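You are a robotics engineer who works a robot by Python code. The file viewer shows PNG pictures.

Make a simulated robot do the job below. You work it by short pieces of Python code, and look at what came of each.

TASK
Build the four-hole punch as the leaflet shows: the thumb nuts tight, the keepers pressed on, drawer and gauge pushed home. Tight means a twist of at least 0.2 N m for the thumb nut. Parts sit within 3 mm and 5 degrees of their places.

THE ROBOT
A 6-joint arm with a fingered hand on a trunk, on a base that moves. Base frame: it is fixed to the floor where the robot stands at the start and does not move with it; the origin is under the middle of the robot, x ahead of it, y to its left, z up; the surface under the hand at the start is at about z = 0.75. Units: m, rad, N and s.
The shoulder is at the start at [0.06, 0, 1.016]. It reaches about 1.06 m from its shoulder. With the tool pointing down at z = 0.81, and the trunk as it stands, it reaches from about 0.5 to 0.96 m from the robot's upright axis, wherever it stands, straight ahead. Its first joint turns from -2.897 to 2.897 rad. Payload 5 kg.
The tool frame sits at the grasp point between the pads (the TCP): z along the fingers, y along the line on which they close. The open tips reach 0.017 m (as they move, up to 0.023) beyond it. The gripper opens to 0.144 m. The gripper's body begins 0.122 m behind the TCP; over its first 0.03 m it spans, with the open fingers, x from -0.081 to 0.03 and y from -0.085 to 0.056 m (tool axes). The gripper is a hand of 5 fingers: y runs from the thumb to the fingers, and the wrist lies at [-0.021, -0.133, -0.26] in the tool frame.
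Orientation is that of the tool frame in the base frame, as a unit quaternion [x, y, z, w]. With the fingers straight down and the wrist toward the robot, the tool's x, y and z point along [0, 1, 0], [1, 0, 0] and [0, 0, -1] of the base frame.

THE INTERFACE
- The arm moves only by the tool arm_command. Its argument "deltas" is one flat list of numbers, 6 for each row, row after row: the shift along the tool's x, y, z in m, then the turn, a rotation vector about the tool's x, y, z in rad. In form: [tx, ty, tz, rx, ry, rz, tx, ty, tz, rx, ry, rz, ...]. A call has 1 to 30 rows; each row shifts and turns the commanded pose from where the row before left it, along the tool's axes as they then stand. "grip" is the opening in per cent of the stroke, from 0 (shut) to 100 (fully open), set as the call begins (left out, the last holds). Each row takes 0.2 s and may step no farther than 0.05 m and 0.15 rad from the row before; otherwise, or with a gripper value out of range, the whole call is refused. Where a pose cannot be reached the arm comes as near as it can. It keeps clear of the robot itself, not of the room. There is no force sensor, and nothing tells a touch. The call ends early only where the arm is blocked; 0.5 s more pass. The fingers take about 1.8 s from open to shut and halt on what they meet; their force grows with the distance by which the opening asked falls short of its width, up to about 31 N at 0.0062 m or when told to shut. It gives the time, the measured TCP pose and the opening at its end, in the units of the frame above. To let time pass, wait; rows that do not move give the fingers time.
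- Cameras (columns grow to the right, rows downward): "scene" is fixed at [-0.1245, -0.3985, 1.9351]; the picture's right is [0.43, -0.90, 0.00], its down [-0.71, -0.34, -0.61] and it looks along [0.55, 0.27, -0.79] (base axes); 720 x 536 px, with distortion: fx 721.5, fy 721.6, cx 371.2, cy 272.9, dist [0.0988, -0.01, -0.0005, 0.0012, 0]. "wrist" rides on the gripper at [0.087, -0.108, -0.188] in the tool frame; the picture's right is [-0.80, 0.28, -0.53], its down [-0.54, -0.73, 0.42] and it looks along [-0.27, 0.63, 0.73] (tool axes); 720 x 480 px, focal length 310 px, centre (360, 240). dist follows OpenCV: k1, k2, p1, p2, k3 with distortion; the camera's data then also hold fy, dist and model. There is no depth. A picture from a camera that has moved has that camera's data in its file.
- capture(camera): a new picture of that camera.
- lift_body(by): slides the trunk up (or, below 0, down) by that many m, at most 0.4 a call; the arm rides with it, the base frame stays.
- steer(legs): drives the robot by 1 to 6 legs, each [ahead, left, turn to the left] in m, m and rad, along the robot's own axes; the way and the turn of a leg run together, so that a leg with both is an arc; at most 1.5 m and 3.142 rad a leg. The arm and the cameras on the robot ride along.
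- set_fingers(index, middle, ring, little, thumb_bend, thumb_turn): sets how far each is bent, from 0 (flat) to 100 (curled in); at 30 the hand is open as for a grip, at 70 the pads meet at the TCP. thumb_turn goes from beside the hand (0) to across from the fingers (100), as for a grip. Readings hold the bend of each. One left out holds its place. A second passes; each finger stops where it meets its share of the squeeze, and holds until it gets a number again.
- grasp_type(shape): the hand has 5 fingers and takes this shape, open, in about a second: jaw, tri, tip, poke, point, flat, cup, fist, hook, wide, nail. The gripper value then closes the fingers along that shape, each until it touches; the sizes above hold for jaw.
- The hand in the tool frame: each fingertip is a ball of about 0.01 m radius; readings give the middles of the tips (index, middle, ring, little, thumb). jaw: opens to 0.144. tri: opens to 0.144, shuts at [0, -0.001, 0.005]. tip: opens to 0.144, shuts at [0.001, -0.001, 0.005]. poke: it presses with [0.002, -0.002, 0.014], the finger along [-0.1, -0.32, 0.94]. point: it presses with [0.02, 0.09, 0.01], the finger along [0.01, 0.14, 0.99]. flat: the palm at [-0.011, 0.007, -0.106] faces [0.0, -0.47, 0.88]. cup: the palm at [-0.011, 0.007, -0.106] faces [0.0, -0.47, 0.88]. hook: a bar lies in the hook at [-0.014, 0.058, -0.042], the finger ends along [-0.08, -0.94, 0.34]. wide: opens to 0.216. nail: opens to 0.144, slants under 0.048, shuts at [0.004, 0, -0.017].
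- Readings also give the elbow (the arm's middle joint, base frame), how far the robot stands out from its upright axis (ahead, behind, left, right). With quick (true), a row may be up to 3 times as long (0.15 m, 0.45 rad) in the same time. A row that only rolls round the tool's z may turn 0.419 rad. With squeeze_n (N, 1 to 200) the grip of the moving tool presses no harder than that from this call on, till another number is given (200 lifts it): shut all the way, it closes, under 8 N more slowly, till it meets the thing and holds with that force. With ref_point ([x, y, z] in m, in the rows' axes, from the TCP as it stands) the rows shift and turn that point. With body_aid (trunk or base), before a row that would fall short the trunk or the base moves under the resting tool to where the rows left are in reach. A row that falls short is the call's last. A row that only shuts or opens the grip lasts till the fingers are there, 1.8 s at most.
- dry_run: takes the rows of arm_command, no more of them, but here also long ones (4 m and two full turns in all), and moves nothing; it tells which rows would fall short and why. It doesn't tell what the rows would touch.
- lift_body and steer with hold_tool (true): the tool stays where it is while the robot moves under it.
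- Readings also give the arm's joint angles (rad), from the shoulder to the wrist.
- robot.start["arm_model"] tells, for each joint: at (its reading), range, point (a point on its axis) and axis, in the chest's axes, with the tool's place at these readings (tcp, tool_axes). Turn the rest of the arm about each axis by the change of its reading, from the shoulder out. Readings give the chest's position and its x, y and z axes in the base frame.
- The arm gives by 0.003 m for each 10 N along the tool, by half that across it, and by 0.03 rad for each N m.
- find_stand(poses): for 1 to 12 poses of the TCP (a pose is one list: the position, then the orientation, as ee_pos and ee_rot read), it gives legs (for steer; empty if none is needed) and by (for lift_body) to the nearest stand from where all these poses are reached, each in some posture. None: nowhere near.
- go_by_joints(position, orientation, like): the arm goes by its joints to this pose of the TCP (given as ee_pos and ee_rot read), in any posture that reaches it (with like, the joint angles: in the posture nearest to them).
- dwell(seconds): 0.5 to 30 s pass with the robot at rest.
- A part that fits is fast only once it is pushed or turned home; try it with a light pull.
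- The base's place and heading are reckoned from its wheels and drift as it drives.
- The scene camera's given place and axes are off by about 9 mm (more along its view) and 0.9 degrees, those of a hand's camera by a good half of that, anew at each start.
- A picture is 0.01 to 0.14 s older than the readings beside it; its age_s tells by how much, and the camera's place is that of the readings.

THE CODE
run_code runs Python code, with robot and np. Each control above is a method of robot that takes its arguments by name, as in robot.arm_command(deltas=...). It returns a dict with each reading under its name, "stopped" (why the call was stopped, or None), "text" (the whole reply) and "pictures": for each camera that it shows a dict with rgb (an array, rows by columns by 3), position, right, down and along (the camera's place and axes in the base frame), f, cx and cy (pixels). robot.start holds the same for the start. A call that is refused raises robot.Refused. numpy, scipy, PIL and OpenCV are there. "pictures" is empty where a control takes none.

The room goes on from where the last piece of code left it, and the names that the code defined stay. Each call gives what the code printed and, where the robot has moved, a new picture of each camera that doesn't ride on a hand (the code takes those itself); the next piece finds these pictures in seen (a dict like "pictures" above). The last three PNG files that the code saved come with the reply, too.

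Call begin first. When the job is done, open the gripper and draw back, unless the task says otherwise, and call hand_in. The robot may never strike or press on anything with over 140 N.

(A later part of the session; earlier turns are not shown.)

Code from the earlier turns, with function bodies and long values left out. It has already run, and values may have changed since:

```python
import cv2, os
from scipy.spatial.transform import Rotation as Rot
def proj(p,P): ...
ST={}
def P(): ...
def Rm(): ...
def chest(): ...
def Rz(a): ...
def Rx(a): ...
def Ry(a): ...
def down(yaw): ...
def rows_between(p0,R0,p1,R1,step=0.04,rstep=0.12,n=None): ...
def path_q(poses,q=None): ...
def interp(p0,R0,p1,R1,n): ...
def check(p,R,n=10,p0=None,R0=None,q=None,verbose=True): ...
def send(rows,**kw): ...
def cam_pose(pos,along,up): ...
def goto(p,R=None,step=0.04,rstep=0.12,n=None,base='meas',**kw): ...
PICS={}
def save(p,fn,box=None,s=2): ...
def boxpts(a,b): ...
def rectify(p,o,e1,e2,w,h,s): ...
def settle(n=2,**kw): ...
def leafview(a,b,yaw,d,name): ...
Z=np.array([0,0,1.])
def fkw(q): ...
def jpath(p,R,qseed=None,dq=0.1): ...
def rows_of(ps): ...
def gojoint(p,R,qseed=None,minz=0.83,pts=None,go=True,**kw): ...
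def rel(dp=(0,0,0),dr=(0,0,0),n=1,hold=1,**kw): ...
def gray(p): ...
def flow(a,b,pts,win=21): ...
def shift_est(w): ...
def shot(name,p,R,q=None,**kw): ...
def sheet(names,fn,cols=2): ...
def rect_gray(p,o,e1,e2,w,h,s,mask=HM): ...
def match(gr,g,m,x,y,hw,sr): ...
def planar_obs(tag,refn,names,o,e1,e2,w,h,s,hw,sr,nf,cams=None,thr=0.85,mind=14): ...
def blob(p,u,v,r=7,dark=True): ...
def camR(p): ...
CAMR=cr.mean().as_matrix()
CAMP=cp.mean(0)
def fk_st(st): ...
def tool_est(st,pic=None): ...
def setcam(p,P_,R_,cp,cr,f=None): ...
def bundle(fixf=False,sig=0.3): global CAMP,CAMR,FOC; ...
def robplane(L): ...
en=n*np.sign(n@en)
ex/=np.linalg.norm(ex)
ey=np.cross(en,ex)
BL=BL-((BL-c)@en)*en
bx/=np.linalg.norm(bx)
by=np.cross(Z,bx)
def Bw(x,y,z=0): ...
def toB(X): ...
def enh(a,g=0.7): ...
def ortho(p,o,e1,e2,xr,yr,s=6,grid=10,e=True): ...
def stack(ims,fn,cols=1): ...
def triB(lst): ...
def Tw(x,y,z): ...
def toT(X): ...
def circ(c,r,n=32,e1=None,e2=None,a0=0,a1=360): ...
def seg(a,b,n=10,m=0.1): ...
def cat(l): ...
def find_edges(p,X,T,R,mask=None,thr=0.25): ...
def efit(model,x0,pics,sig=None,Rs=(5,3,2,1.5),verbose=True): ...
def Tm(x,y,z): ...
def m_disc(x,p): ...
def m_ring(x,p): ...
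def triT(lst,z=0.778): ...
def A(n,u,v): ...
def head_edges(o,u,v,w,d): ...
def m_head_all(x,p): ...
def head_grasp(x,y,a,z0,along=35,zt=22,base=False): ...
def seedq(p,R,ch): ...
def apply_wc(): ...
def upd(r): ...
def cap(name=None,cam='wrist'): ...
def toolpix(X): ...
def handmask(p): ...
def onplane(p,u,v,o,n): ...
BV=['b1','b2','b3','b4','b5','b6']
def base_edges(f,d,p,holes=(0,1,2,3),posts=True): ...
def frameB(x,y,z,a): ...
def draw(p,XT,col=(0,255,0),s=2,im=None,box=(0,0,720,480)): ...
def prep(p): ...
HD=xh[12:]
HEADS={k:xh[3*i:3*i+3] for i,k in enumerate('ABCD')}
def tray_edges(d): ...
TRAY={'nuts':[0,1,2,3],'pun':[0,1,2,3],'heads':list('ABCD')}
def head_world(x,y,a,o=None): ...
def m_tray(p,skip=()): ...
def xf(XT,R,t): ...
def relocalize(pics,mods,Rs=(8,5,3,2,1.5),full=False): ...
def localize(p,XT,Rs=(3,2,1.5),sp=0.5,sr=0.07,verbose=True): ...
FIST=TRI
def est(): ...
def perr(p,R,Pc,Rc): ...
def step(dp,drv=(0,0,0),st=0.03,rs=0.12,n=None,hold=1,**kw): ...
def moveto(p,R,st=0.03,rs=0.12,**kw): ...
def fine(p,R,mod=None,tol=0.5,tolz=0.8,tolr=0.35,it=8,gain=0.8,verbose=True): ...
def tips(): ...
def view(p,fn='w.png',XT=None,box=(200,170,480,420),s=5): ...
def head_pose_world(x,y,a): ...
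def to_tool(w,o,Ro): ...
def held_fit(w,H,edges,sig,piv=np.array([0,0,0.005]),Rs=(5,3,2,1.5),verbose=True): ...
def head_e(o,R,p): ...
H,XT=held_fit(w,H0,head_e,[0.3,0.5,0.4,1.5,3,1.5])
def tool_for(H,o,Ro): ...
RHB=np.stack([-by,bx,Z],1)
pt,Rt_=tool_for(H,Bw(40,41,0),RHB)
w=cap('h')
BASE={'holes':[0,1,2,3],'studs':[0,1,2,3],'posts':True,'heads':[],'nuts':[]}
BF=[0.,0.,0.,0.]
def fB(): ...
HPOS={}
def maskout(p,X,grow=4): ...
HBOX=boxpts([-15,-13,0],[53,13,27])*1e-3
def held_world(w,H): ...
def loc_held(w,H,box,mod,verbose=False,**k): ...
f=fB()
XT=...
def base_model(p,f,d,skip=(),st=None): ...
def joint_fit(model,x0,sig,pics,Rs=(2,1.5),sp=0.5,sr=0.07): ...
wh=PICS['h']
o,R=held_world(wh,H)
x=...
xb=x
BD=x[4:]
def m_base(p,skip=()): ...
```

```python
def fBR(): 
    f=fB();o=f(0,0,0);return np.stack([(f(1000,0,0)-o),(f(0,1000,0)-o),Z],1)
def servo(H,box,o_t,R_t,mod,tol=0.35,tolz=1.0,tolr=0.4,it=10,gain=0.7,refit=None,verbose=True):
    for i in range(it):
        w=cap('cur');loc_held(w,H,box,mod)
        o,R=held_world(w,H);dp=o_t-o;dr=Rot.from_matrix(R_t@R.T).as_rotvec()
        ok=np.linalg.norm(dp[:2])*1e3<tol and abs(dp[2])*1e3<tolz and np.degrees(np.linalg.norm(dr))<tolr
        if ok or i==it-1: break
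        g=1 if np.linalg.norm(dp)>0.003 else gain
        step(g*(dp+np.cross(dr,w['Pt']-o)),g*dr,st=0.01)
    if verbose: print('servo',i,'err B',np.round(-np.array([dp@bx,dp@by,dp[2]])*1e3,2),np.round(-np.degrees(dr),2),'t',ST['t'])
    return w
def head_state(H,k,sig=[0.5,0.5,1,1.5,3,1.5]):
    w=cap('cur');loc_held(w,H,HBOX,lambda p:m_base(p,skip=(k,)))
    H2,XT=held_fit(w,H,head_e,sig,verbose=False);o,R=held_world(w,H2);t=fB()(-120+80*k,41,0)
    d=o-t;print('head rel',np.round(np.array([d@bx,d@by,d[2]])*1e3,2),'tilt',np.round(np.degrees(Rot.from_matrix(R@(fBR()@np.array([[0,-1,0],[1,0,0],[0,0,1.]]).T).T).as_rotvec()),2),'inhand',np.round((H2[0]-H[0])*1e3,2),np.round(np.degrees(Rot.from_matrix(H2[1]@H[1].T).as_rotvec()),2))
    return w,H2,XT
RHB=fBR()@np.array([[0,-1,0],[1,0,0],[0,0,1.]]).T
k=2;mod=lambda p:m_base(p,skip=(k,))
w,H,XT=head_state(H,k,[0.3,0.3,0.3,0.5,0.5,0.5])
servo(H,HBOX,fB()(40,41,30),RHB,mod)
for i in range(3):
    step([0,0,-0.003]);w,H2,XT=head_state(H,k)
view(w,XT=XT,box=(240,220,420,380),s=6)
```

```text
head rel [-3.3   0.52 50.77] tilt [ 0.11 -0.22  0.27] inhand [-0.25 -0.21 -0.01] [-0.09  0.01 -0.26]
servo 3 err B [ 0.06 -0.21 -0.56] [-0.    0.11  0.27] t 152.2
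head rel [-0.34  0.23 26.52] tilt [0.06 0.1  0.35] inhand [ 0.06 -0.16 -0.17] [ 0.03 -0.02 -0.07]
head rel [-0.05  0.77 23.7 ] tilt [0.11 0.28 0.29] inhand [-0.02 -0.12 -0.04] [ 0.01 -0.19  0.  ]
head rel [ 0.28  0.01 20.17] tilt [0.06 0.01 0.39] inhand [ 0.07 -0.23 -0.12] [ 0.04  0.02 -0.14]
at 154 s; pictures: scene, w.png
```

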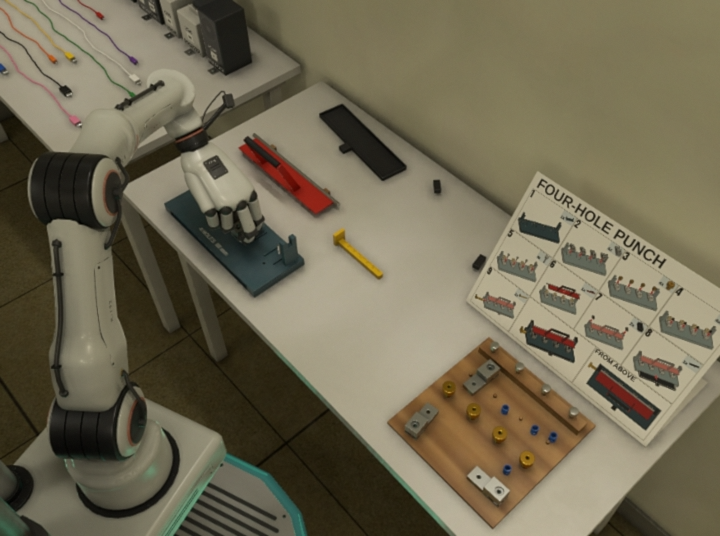

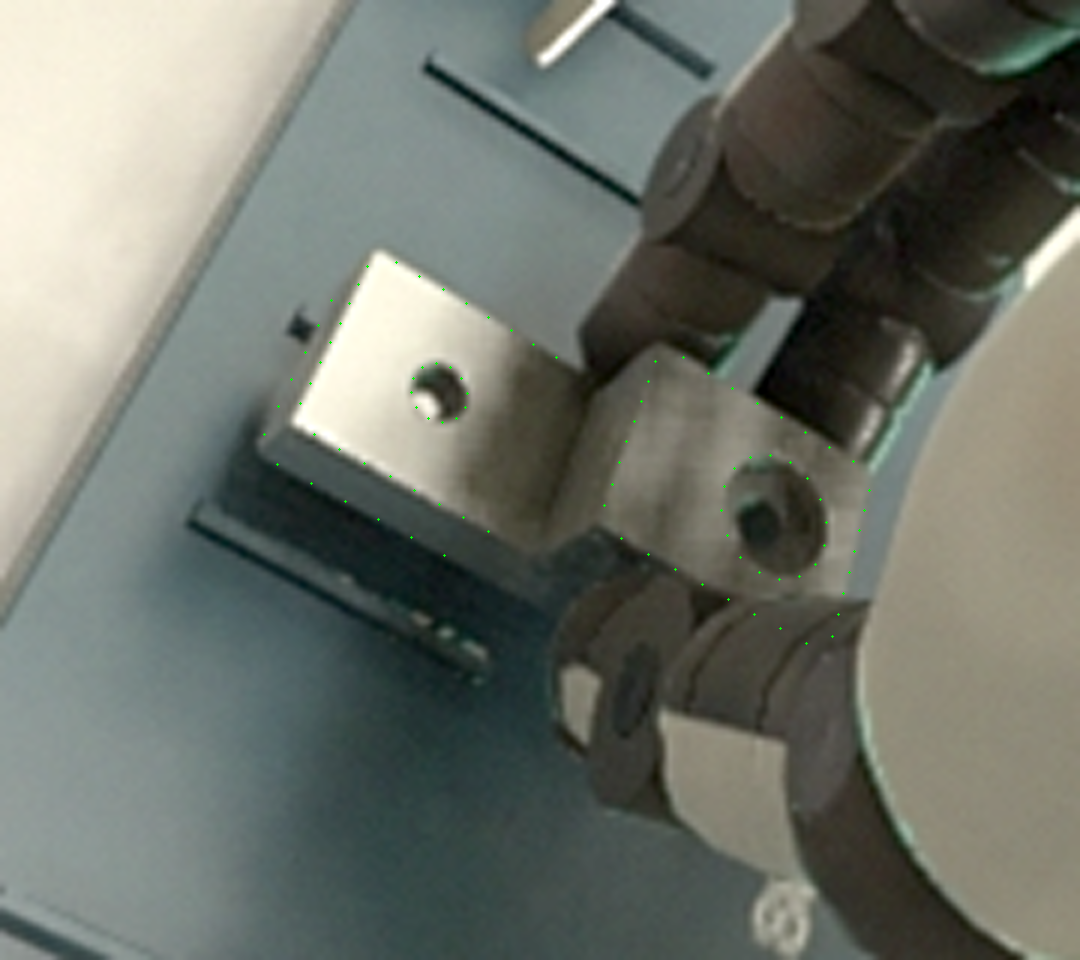

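```python
step([0,0,-0.013],st=0.004);w,H2,XT=head_state(H,k)
servo(H,HBOX,fB()(40,41,6),RHB,mod,tol=0.6,tolr=0.4,it=4)
for i in range(4):
    step([0,0,-0.002]);w,H2,XT=head_state(H,k)
view(w,XT=XT,box=(240,220,420,380),s=6)
```

```text
head rel [-0.71 -0.57  7.24] tilt [0.05 0.27 1.62] inhand [-0.13 -1.13 -0.05] [-0.02 -0.19 -1.37]
servo 1 err B [0.47 0.11 0.31] [0.03 0.05 0.27] t 155.8
head rel [-0.69  0.12  4.24] tilt [-0.08  0.47  1.18] inhand [-0.01 -0.65 -0.08] [-0.22 -0.3  -0.92]
head rel [-0.77  0.91  3.44] tilt [ 0.12 -0.43  1.39] inhand [ 0.31 -1.21 -0.75] [ 0.24  0.43 -1.17]
head rel [-0.15  0.01  0.97] tilt [-0.31 -0.12  1.45] inhand [ 0.3  -0.89 -0.45] [-0.24  0.28 -1.19]
head rel [-0.12  0.35  0.64] tilt [-0.79 -0.4   1.19] inhand [ 0.38 -0.74 -0.55] [-0.55  0.66 -0.95]
at 159 s; pictures: scene, w.png
```

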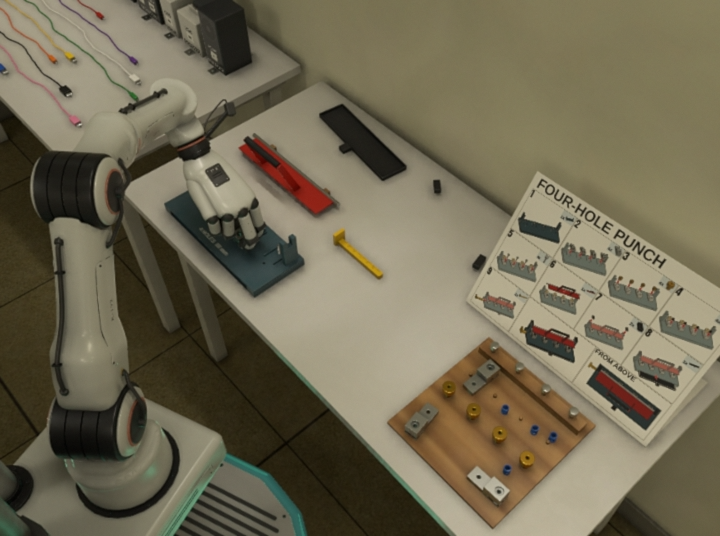

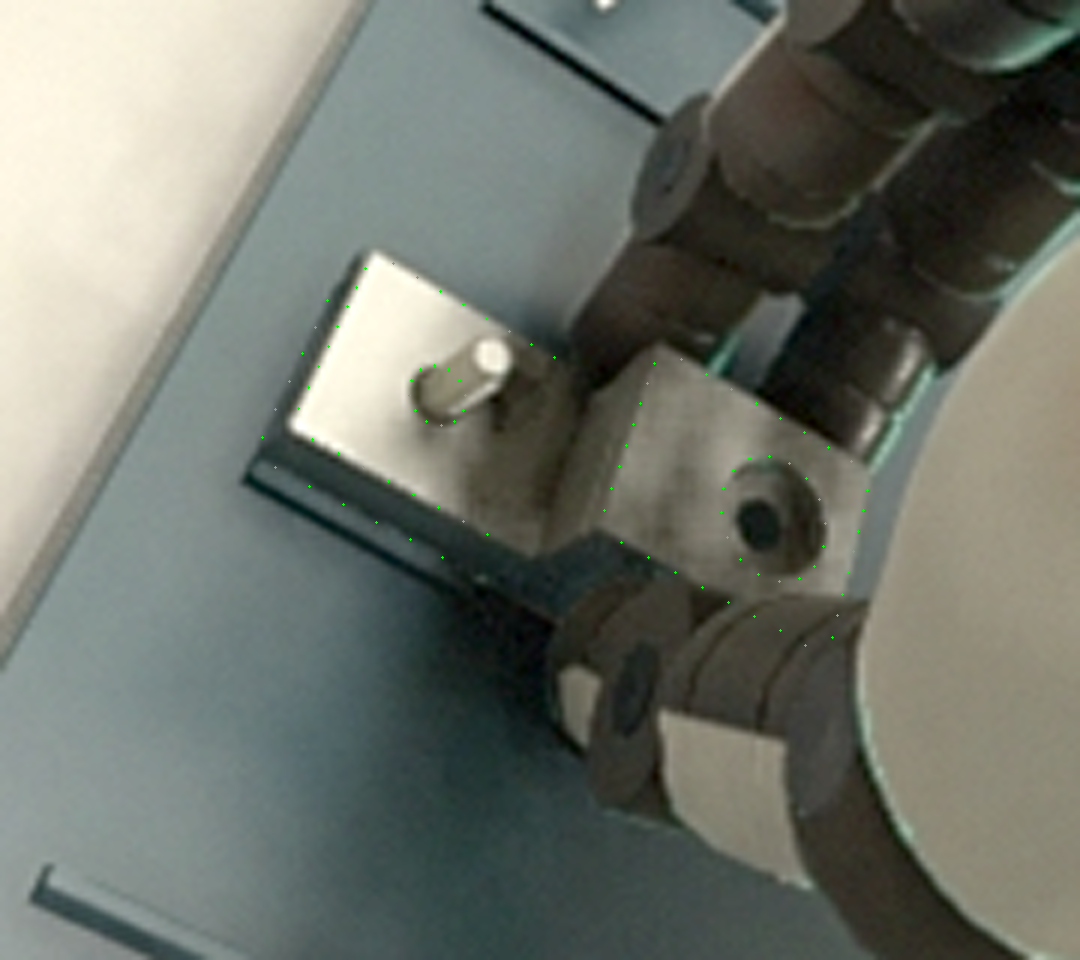

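```python
o,R=held_world(w,H2);dr=np.radians([0,0,-1.0]);step(np.cross(dr,w['Pt']-o),dr);w,H2,XT=head_state(H,k)
settle(1,grip=26);settle(1)
step([0,0,0.05],st=0.015)
def placed_head(w,k):
    localize(w,m_base(w,skip=(k,)),verbose=False)
    def pose(x):
        R=Rot.from_rotvec(np.radians(x[3]*Z+x[4]*bx+x[5]*by)).as_matrix()@RHB;return fB()(-120+80*k+x[0],41+x[1],x[2]),R
    x=efit(lambda x,p:head_edges(pose(x)[0],*pose(x)[1].T,HD),np.zeros(6),[w],sig=[1,1,2,3,.3,.3],Rs=(3,2,1.5))
    o,R=pose(x);return (o,*R.T)
w=cap('cur');HPOS[k]=placed_head(w,k)
view(w,XT=head_edges(*HPOS[k],HD),box=(200,220,420,400),s=5)
BASE['heads'].append(k);BASE['holes'].remove(k)
```

```text
head rel [0.01 0.72 0.89] tilt [-1.04 -0.43 -0.45] inhand [ 0.5  -0.39 -0.85] [-0.57  0.77 -0.25]
[-0.33  0.66  1.38 -1.26 -0.03 -0.08] sd [0.33 0.2  0.7  0.29 0.28 0.27] n 68 med 0.17
at 162 s; pictures: scene, w.png
```

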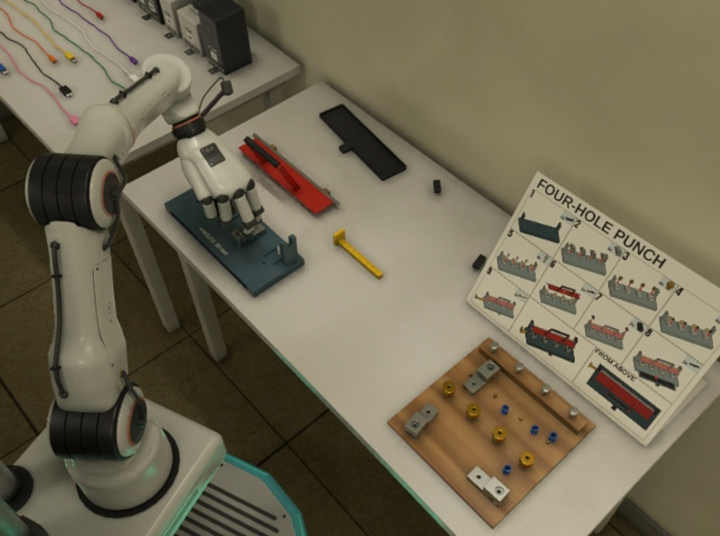

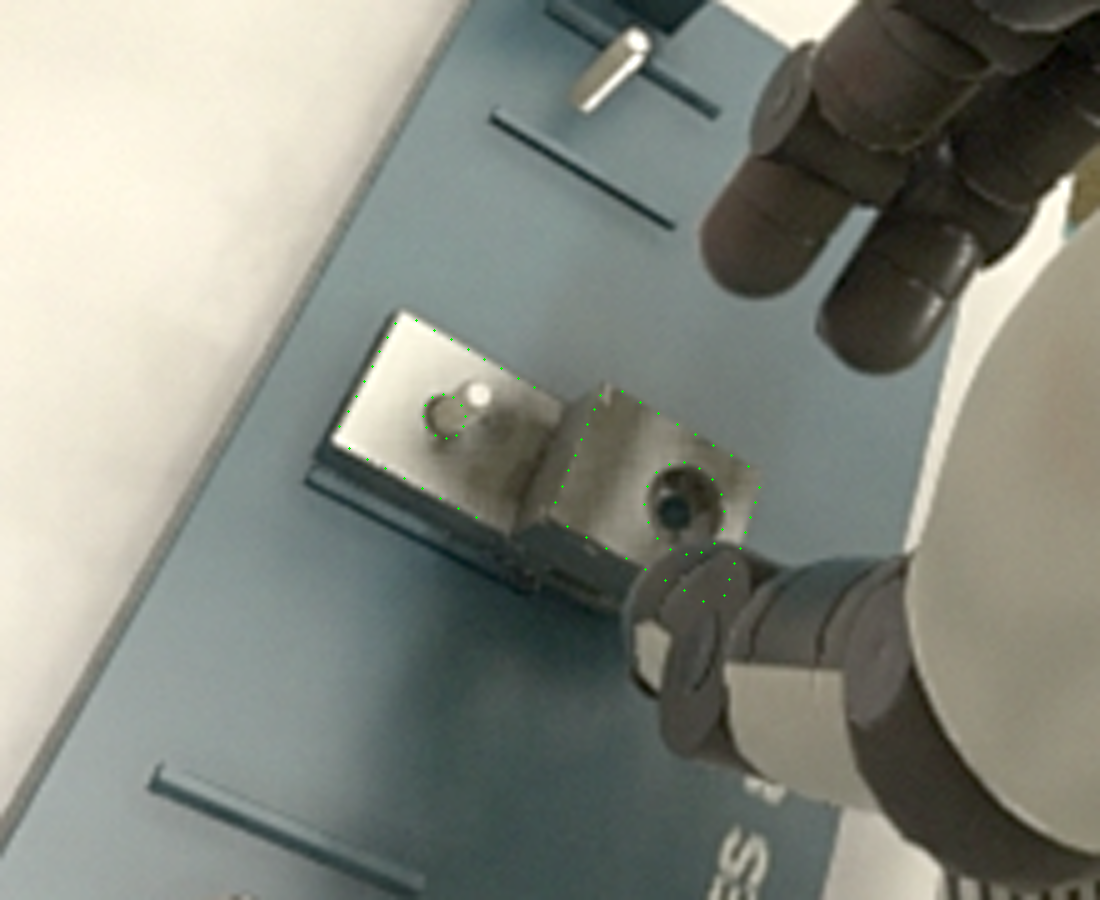

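```python
MID=np.array([0.56,0.0,0.92])
def yaw_now():
    R=Rm();return np.degrees(np.arctan2(R[1,1],R[0,1]))
def travel(p,R,zs=0.90,minz=0.86,n=None):
    # up, across (turning by the yaw given), down to zs above p
    p=np.array(p,float);p0,R0=est()
    if p0[2]<zs-0.005: step([0,0,zs-p0[2]],st=0.03,hold=0)
    p0,R0=est();y0=yaw_now();y1=np.degrees(np.arctan2(R[1,1],R[0,1]))
    y0=(y0+210)%360-210;y1=(y1+210)%360-210
    p1=np.r_[p[:2],max(zs,p[2])];n=int(np.ceil(max(np.linalg.norm(p1-p0)/0.04,abs(y1-y0)/6.5,1)))
    e0=Rot.from_matrix(down(y0).T@R0).as_rotvec();e1=Rot.from_matrix(down(y1).T@R).as_rotvec()
    ps=[]
    for i in range(n+1):
        t=i/n;t=t;ps.append((p0+(p1-p0)*t,down(y0+(y1-y0)*t)@Rot.from_rotvec(e0+(e1-e0)*t).as_matrix()))
    out=path_q(ps[1:]);qs=np.array([ST['joint angles']]+[o[0] for o in out])
    X=np.vstack([a+FIST@b.T for a,b in ps]);l=(X-BL);inl=(l@ex>-0.02)&(l@ex<0.44)&(l@ey<0.33);cl=(l@en)[inl].min() if inl.any() else 1
    info='travel n %d ikerr %.4f dq %.2f minq5 %.2f leaf %.3f'%(n,max(o[1] for o in out),np.abs(np.diff(qs,axis=0)).max(),qs[:,5].min(),cl)
    assert max(o[1] for o in out)<1e-3 and np.abs(np.diff(qs,axis=0)).max()<0.4 and cl>0.015,info
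    send(rows_of(ps)+[np.zeros(6)]);print(info,np.round((est()[0]-p1)*1e3,1))
def pick_head(name,g=25,along=35,side=0):
    pg,Rg=head_grasp(*HEADS[name],757.7,along=along);pg=pg+Rg[:,1]*side*1e-3
    settle(1,grip=g)
    travel(pg,Rg)
    moveto(pg+[0,0,0.03],Rg);fine(pg+[0,0,0.03],Rg,m_tray,tol=0.6)
    step([0,0,-0.03],st=0.01);fine(pg,Rg,m_tray,tol=0.8,it=3)
    w0=PICS['cur'];settle(1,grip=0);settle(2)
    TRAY['heads'].remove(name)
    w=cap('g');localize(w,m_tray(w),verbose=False)
    H0,XT=held_fit(w,to_tool(w,*head_pose_world(*HEADS[name])),head_e,[0.5,1.5,0.3,0.5,0.3,1.5])
    step([0,0,0.06],st=0.01,hold=2)
    w=cap('g2');H,XT=held_fit(w,H0,head_e,[0.3,0.5,0.3,1,1,1.5]);print(ST['gripper_width'],H[0]*1e3,tips())
    stack([view(w0,XT=head_world(*HEADS[name]),box=(240,220,420,380),s=4),view(w,XT=XT,box=(240,220,420,380),s=4)],'w.png',2)
    return H
H=pick_head('A')
for k in(0,1):
    pt,Rt_=tool_for(H,fB()(-120+80*k,41,0),RHB)
    for dz in(0,0.05,0.1): print(k,dz,seedq(pt+[0,0,dz],Rt_,chest()))
```

```text
travel n 14 ikerr 0.0000 dq 0.12 minq5 1.09 leaf 0.266 [-1.4  0.9 -2.1]
fine 7 err [-0.46 -0.16 -0.04] [-0.12 -0.31  0.24] vis-est [-1.  -0.2 -1.3] t 173.8
fine 2 err [0.84 0.06 0.14] [-0.    0.07 -0.17] vis-est [-0.4 -0.1 -1. ] t 176.1
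[ 0.12  0.14 -0.04  0.22  0.11 -0.31] sd [0.09 0.26 0.27 0.37 0.27 0.38] n 53 med 0.07
[-0.01 -0.21  0.04  1.34  0.46  0.02] sd [0.09 0.25 0.26 0.49 0.44 0.38] n 54 med 0.08
0.0198 [34.7308 -0.458  21.351 ] [[13.0, 20.5, 5.1], [-12.1, 20.5, 5.9], [0.2, -20.7, 4.2]]
0 0 (array([-0.5609,  0.8842,  0.    ,  0.9315, -1.3   ,  2.4052,  1.5846]), np.float64(2.3110851312846666e-11))
0 0.05 (array([-0.5609,  0.8628,  0.    ,  0.8463, -1.4766,  2.6133,  1.3796]), np.float64(2.3402056422281604e-12))
0 0.1 (array([-0.5613,  0.8369,  0.    ,  0.7703, -1.7189,  2.8623,  1.1129]), np.float64(0.0046165465460973314))
1 0 (array([-0.4872,  0.6661,  0.    ,  1.2989, -1.1431,  2.1259,  1.7595]), np.float64(1.9918867792708752e-11))
1 0.05 (array([-0.4872,  0.6265,  0.    ,  1.2374, -1.2438,  2.2759,  1.6252]), np.float64(1.7282571270027899e-09))
1 0.1 (array([-0.4872,  0.6025,  0.    ,  1.1527, -1.3841,  2.4571,  1.4514]), np.float64(1.7320854621042942e-12))
at 180 s; pictures: scene, w.png
```

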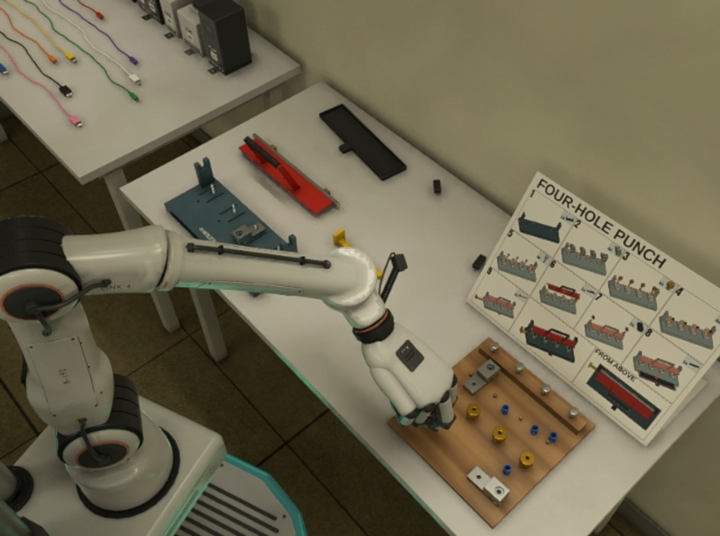

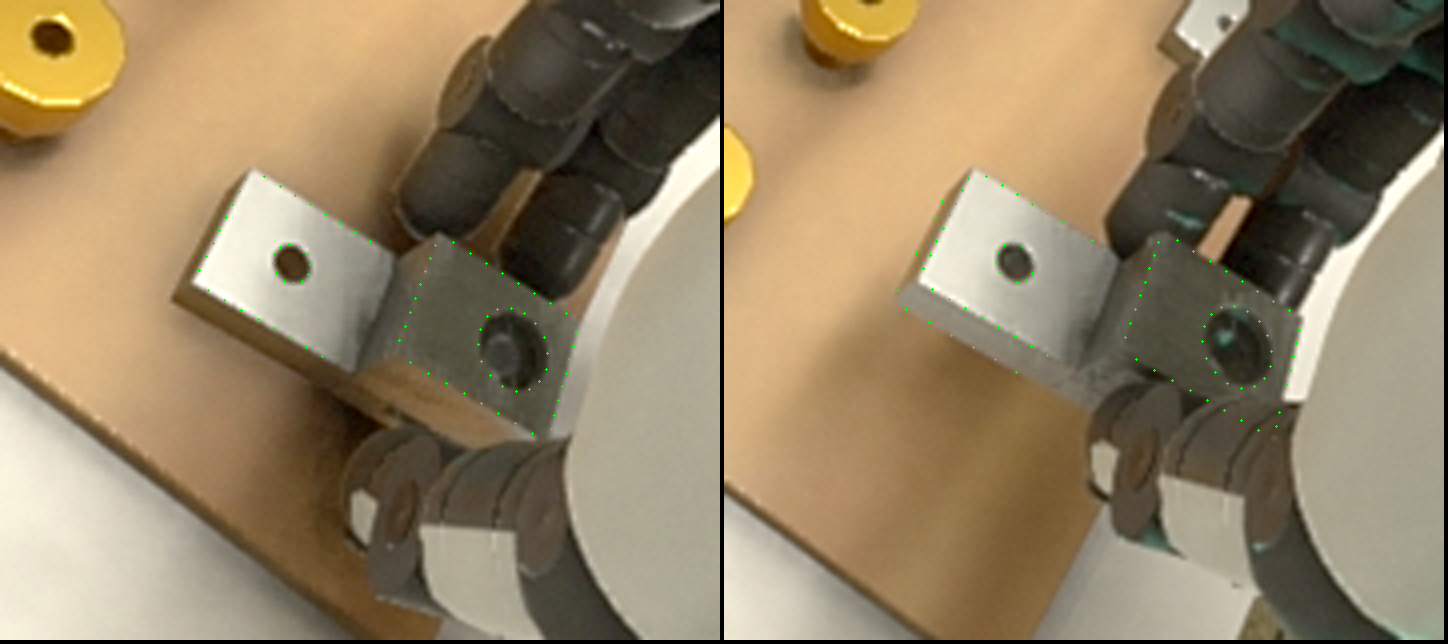

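```python
def level(H,maxd=0.4):
    # the head was flat when gripped: keep tilt in hand small
    R0=np.diag([-1.,1,-1]);rv=Rot.from_matrix(H[1]@R0.T).as_rotvec();rv[:2]=np.clip(rv[:2],-np.radians(maxd),np.radians(maxd))
    R=Rot.from_rotvec(rv).as_matrix()@R0;piv=np.array([0,0,0.012]);return H[0]+H[1]@piv-R@piv,R
def over_stud(H,k):
    mod=lambda p:m_base(p,skip=(k,))
    pt,Rt_=tool_for(H,fB()(-120+80*k,41,0),RHB)
    if k==0:
        travel(pt+bx*0.06,Rt_);moveto(pt+bx*0.06+[0,0,0.06],Rt_)
    else: travel(pt,Rt_)
    moveto(pt+[0,0,0.05],Rt_,st=0.02)
    w,H,XT=head_state(H,k,[0.3,0.3,0.3,0.3,0.3,0.7])
    servo(H,HBOX,fB()(-120+80*k,41,30),RHB,mod)
    w,H,XT=head_state(H,k,[0.2,0.2,0.2,0.2,0.2,0.5])
    return H,w
H=level(H);k=0
H,w=over_stud(H,k);save(draw(w,m_base(w)),'w.png',s=1)
```

```text
travel n 17 ikerr 0.0000 dq 0.17 minq5 1.09 leaf 0.266 [-3.8  1.7  1.1]
head rel [ 0.69 -0.17 47.89] tilt [-0.22  0.18 -0.07] inhand [ 0.12 -0.42  0.45] [-0.12 -0.25 -0.22]
servo 2 err B [ 0.25  0.18 -0.04] [ 0.04 -0.15 -0.  ] t 189.6
head rel [ 0.17  0.21 29.94] tilt [ 0.04 -0.1  -0.15] inhand [ 0.03 -0.    0.07] [-0.02 -0.04  0.15]
at 190 s; pictures: scene, w.png
```

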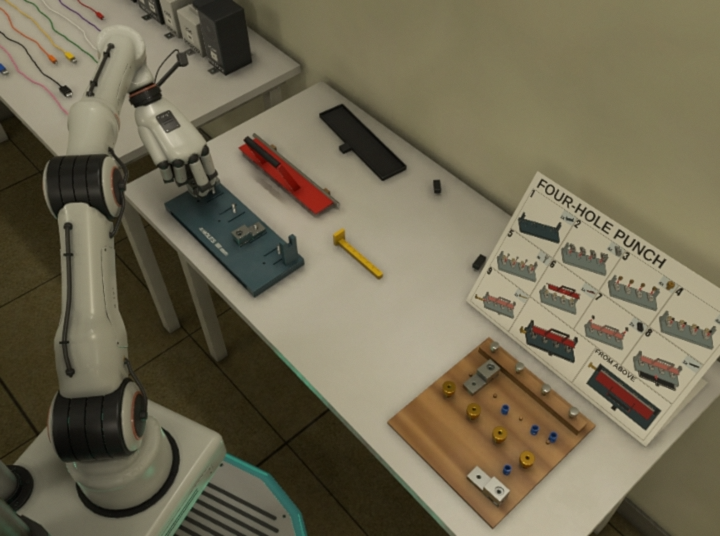

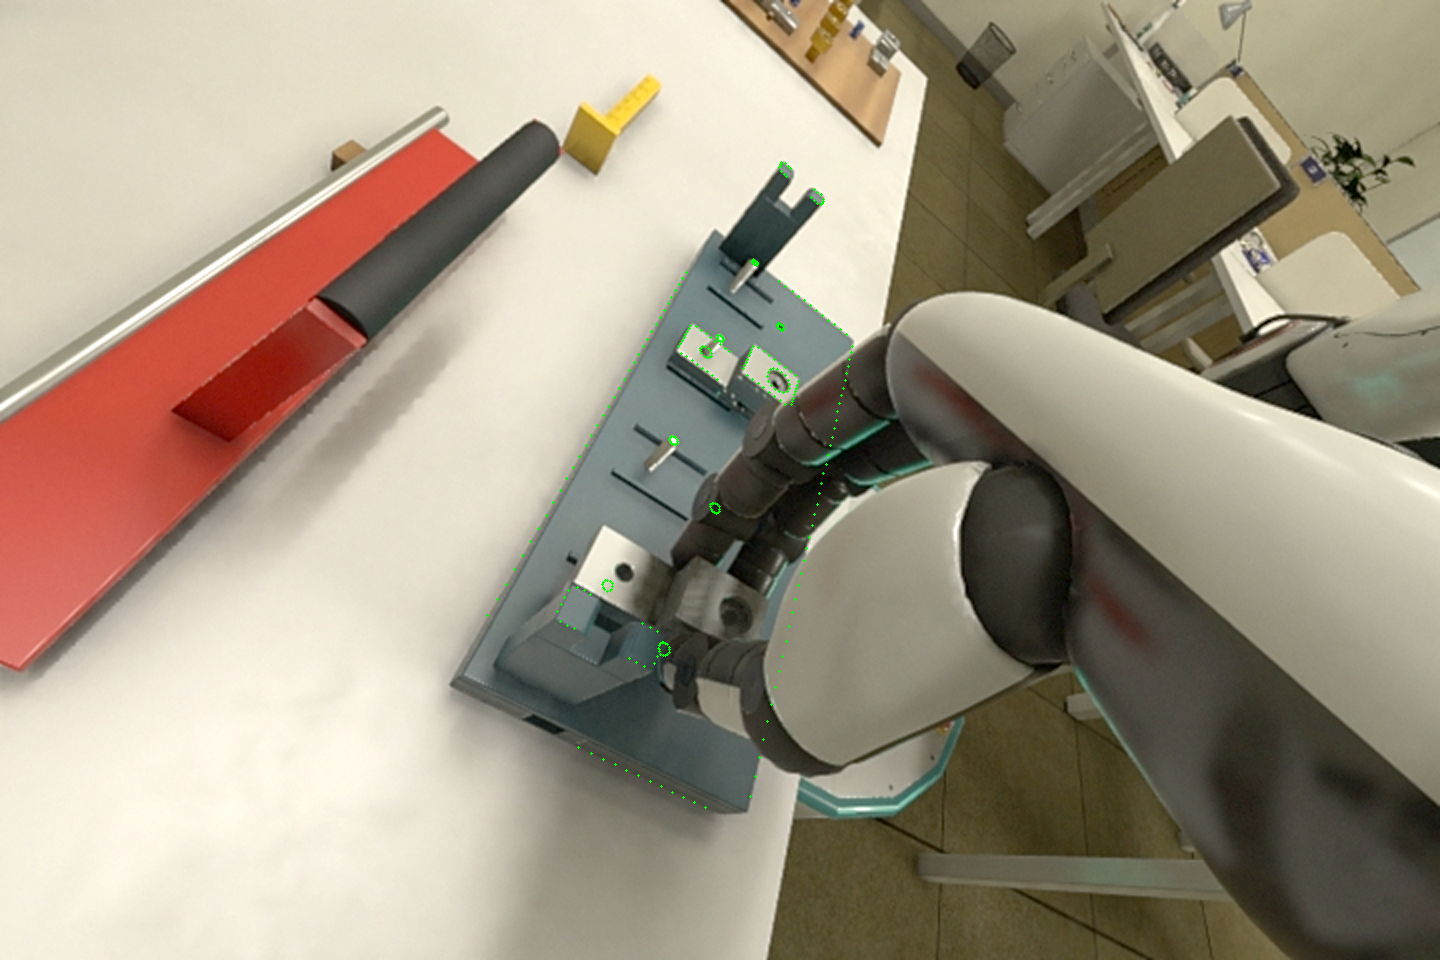

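```python
PICS['leftside']=PICS['cur']
def lower_head(H,k):
    mod=lambda p:m_base(p,skip=(k,));tgt=lambda z:fB()(-120+80*k,41,z)
    def go(z):
        w=PICS['cur'];o,R=held_world(w,H);d=tgt(z)-o;d[:2]*=0.6;dr=0.6*Rot.from_matrix(RHB@R.T).as_rotvec()
        step(d+np.cross(dr,w['Pt']-o),dr,st=0.003)
        w,H2,XT=head_state(H,k,[0.3,0.5,0.7,0.5,2,1.5]);return w,H2,XT
    for z in(26,23,20,14,7,4,1.5):
        w,H2,XT=go(z)
        if (H2[0]-H[0])[2]<-0.002: print('caught?');return False,w,XT
    step([0,0,-0.002]);w,H2,XT=head_state(H,k,[0.3,0.5,0.7,0.5,2,1.5])
    return True,w,XT
ok,w,XT=lower_head(H,k);view(w,XT=XT,box=(220,220,420,380),s=6)
```

```text
head rel [ 0.98 -0.31 26.41] tilt [ 0.22  0.75 -1.69] inhand [-0.41  0.68  0.19] [ 0.03 -0.76  1.48]
head rel [ 0.79 -0.74 22.46] tilt [ 0.33  0.59 -1.48] inhand [-0.4   0.58  0.29] [ 0.13 -0.6   1.31]
head rel [ 0.58 -0.8  19.77] tilt [ 0.22  0.89 -1.65] inhand [-0.46  0.65  0.2 ] [-0.04 -0.89  1.46]
head rel [ 0.21 -0.33 13.31] tilt [ 0.05  0.68 -0.87] inhand [-0.56  0.45  0.08] [-0.03 -0.59  1.19]
head rel [ 0.03 -0.59  7.13] tilt [-0.05  0.6  -0.66] inhand [-0.48  0.33  0.07] [-0.18 -0.51  0.91]
head rel [-0.55  0.44  4.48] tilt [ 0.7   0.36 -1.15] inhand [-0.7   0.33  0.05] [ 0.33 -0.85  0.94]
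head rel [ 0.21 -0.17  1.64] tilt [ 0.46 -0.04 -0.85] inhand [-0.27  0.33 -0.07] [ 0.24 -0.35  0.54]
head rel [0.23 0.15 0.81] tilt [ 0.2  -0.4  -0.47] inhand [-0.18  0.15 -0.34] [0.17 0.06 0.21]
at 196 s; pictures: scene, w.png
```

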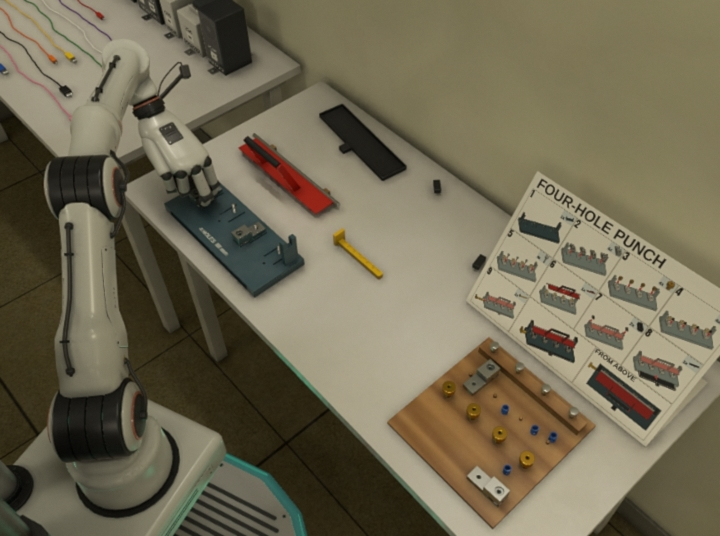

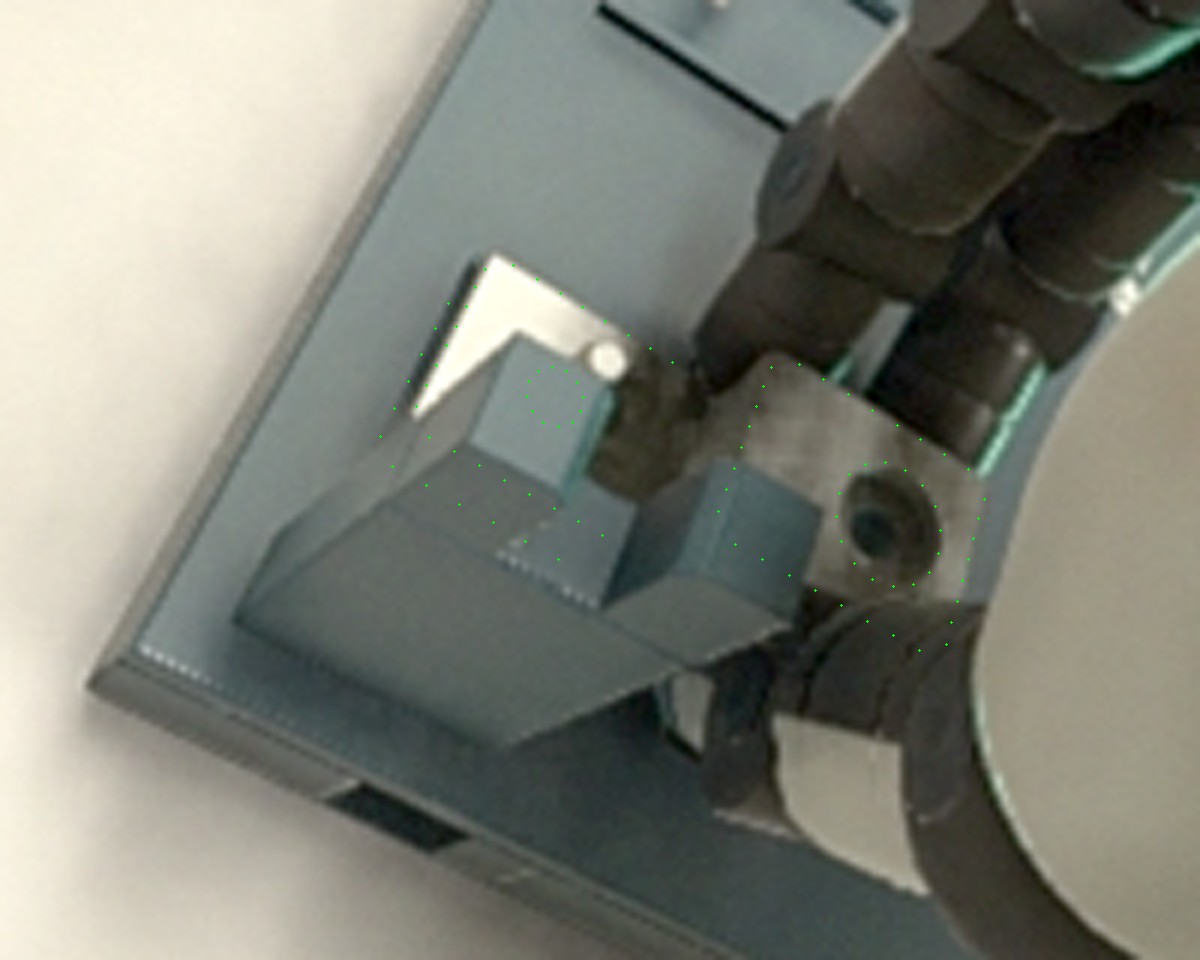

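```python
PICS['leftside2']=PICS['cur']
def release_head(k):
    settle(1,grip=26);settle(1)
    step([0,0,0.05],st=0.015)
    if k==0: step(bx*0.05)
    w=cap('cur');HPOS[k]=placed_head(w,k);BASE['heads'].append(k);BASE['holes'].remove(k)
    return view(w,'a.png',XT=head_edges(*HPOS[k],HD),box=(150,200,420,450),s=4)
release_head(0)
H=pick_head('C',g=23,along=36.5,side=-0.5)
```

```text
[-0.46  0.07  1.44 -0.45 -0.08 -0.  ] sd [0.14 0.16 0.46 0.19 0.27 0.28] n 83 med 0.14
travel n 21 ikerr 0.0000 dq 0.37 minq5 0.66 leaf 0.238 [ 1.9 -0.7 -0.9]
fine 4 err [ 0.42  0.03 -0.07] [-0.3   0.1  -0.13] vis-est [-2.1 -0.6  0.2] t 210.4
fine 0 err [0.01 0.54 0.53] [-0.1   0.12 -0.06] vis-est [-1.1 -0.4  0.6] t 211.5
[-0.29  0.26 -0.14 -0.08  0.16 -1.13] sd [0.09 0.26 0.27 0.37 0.25 0.36] n 55 med 0.08
[-0.    0.1   0.03 -0.02 -0.14 -0.23] sd [0.09 0.24 0.27 0.5  0.4  0.36] n 55 med 0.10
0.019 [36.0417 -0.7859 22.4911] [[12.8, 19.0, 5.6], [-13.0, 20.1, 4.5], [0.5, -20.5, 4.3]]
at 215 s; pictures: scene, a.png, w.png
```

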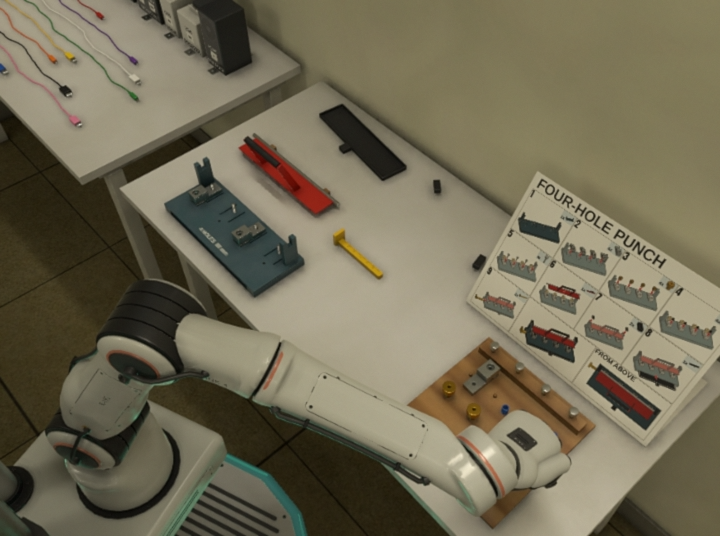

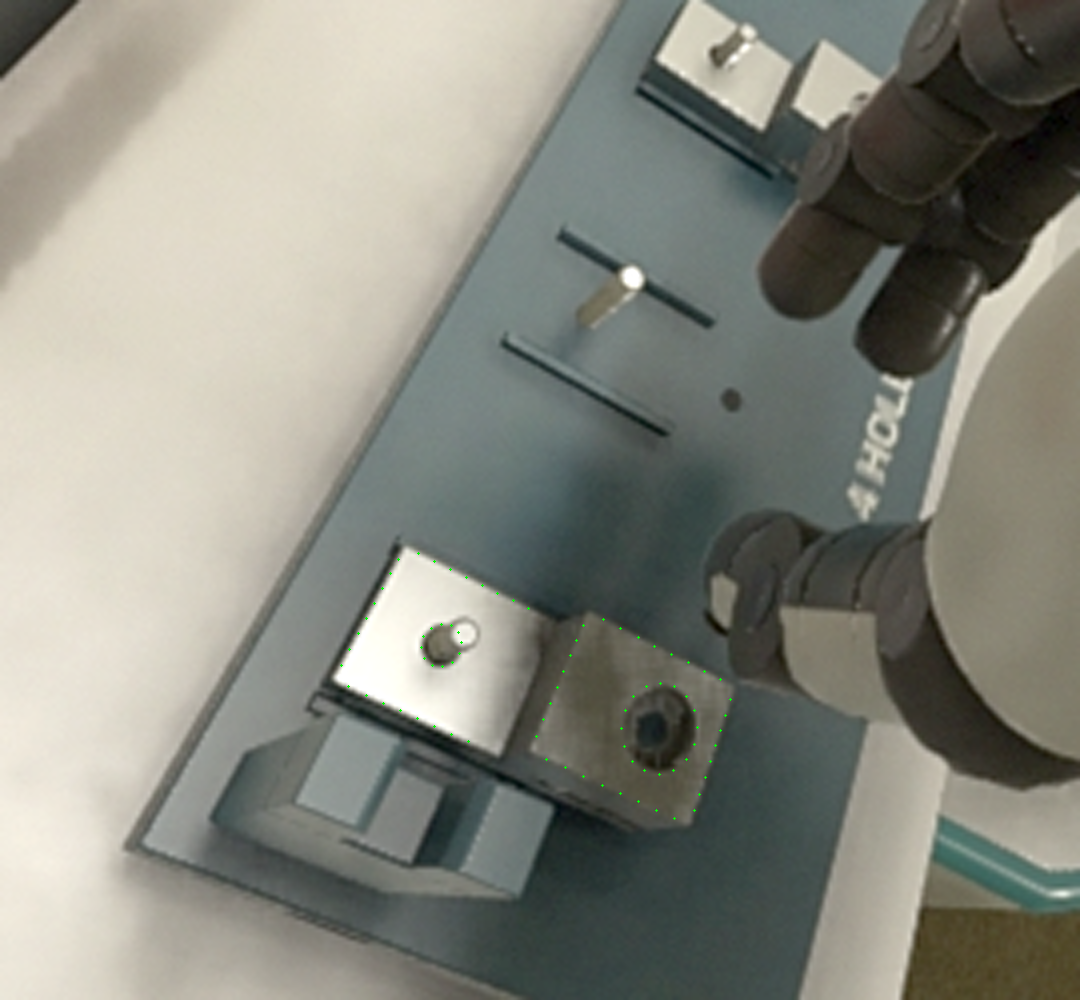

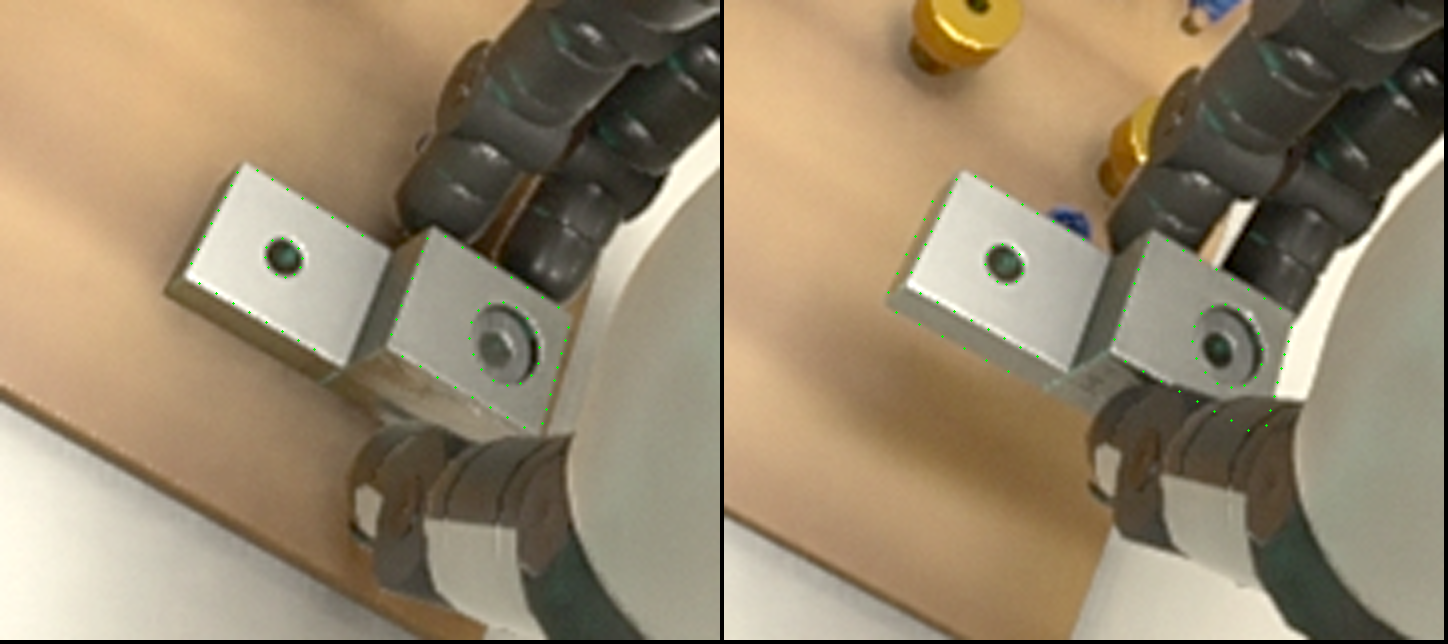

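```python
H=level(H);k=1
H,w=over_stud(H,k)
ok,w,XT=lower_head(H,k);view(w,XT=XT,box=(220,220,420,380),s=5)
if ok: release_head(k)
```

```text
travel n 21 ikerr 0.0000 dq 0.36 minq5 0.67 leaf 0.238 [-2.4 -2.4 -0.5]
head rel [-0.78 -0.01 50.16] tilt [-0.09  0.46 -0.33] inhand [0.13 0.08 0.22] [ 0.   -0.15  0.25]
servo 9 err B [ 0.07 -0.17 -0.12] [0.24 0.15 0.  ] t 229.5
head rel [ 0.05 -0.14 29.87] tilt [ 0.26  0.14 -0.04] inhand [ 0.04 -0.03  0.01] [0.03 0.   0.03]
head rel [-0.62 -0.71 26.32] tilt [ 0.31  0.44 -0.5 ] inhand [-0.35 -0.18  0.06] [-0.   -0.3   0.41]
head rel [ 0.29 -0.65 22.58] tilt [-0.18  0.16 -0.5 ] inhand [-0.28 -0.21 -0.02] [ 0.03 -0.17  0.43]
head rel [ 0.4  -0.29 19.67] tilt [ 0.06  0.85 -0.46] inhand [-0.59 -0.25  0.37] [-0.   -0.94  0.4 ]
head rel [-0.09 -0.29 13.63] tilt [ 0.24 -0.23 -0.11] inhand [-0.15 -0.55 -0.35] [-0.02  0.17  0.08]
head rel [-1.27 -0.3   7.42] tilt [ 0.51  0.66 -0.55] inhand [-0.47 -0.15  0.19] [-0.11 -0.8   0.47]
head rel [-1.28 -0.24  4.24] tilt [-0.32  0.16  0.71] inhand [-0.54 -0.8  -0.44] [-0.16 -0.18 -0.41]
head rel [-1.22 -0.06  3.51] tilt [-0.53 -0.78  0.68] inhand [-0.21 -0.79 -1.02] [-0.04  0.82 -0.47]
head rel [-0.57 -0.7   0.76] tilt [-0.42  0.23  0.46] inhand [-0.5  -0.45 -0.22] [-0.32 -0.18 -0.2 ]
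[-1.03 -0.55  1.44 -0.1  -0.   -0.15] sd [0.32 0.19 0.71 0.28 0.28 0.28] n 65 med 0.12
at 238 s; pictures: scene, w.png, a.png
```

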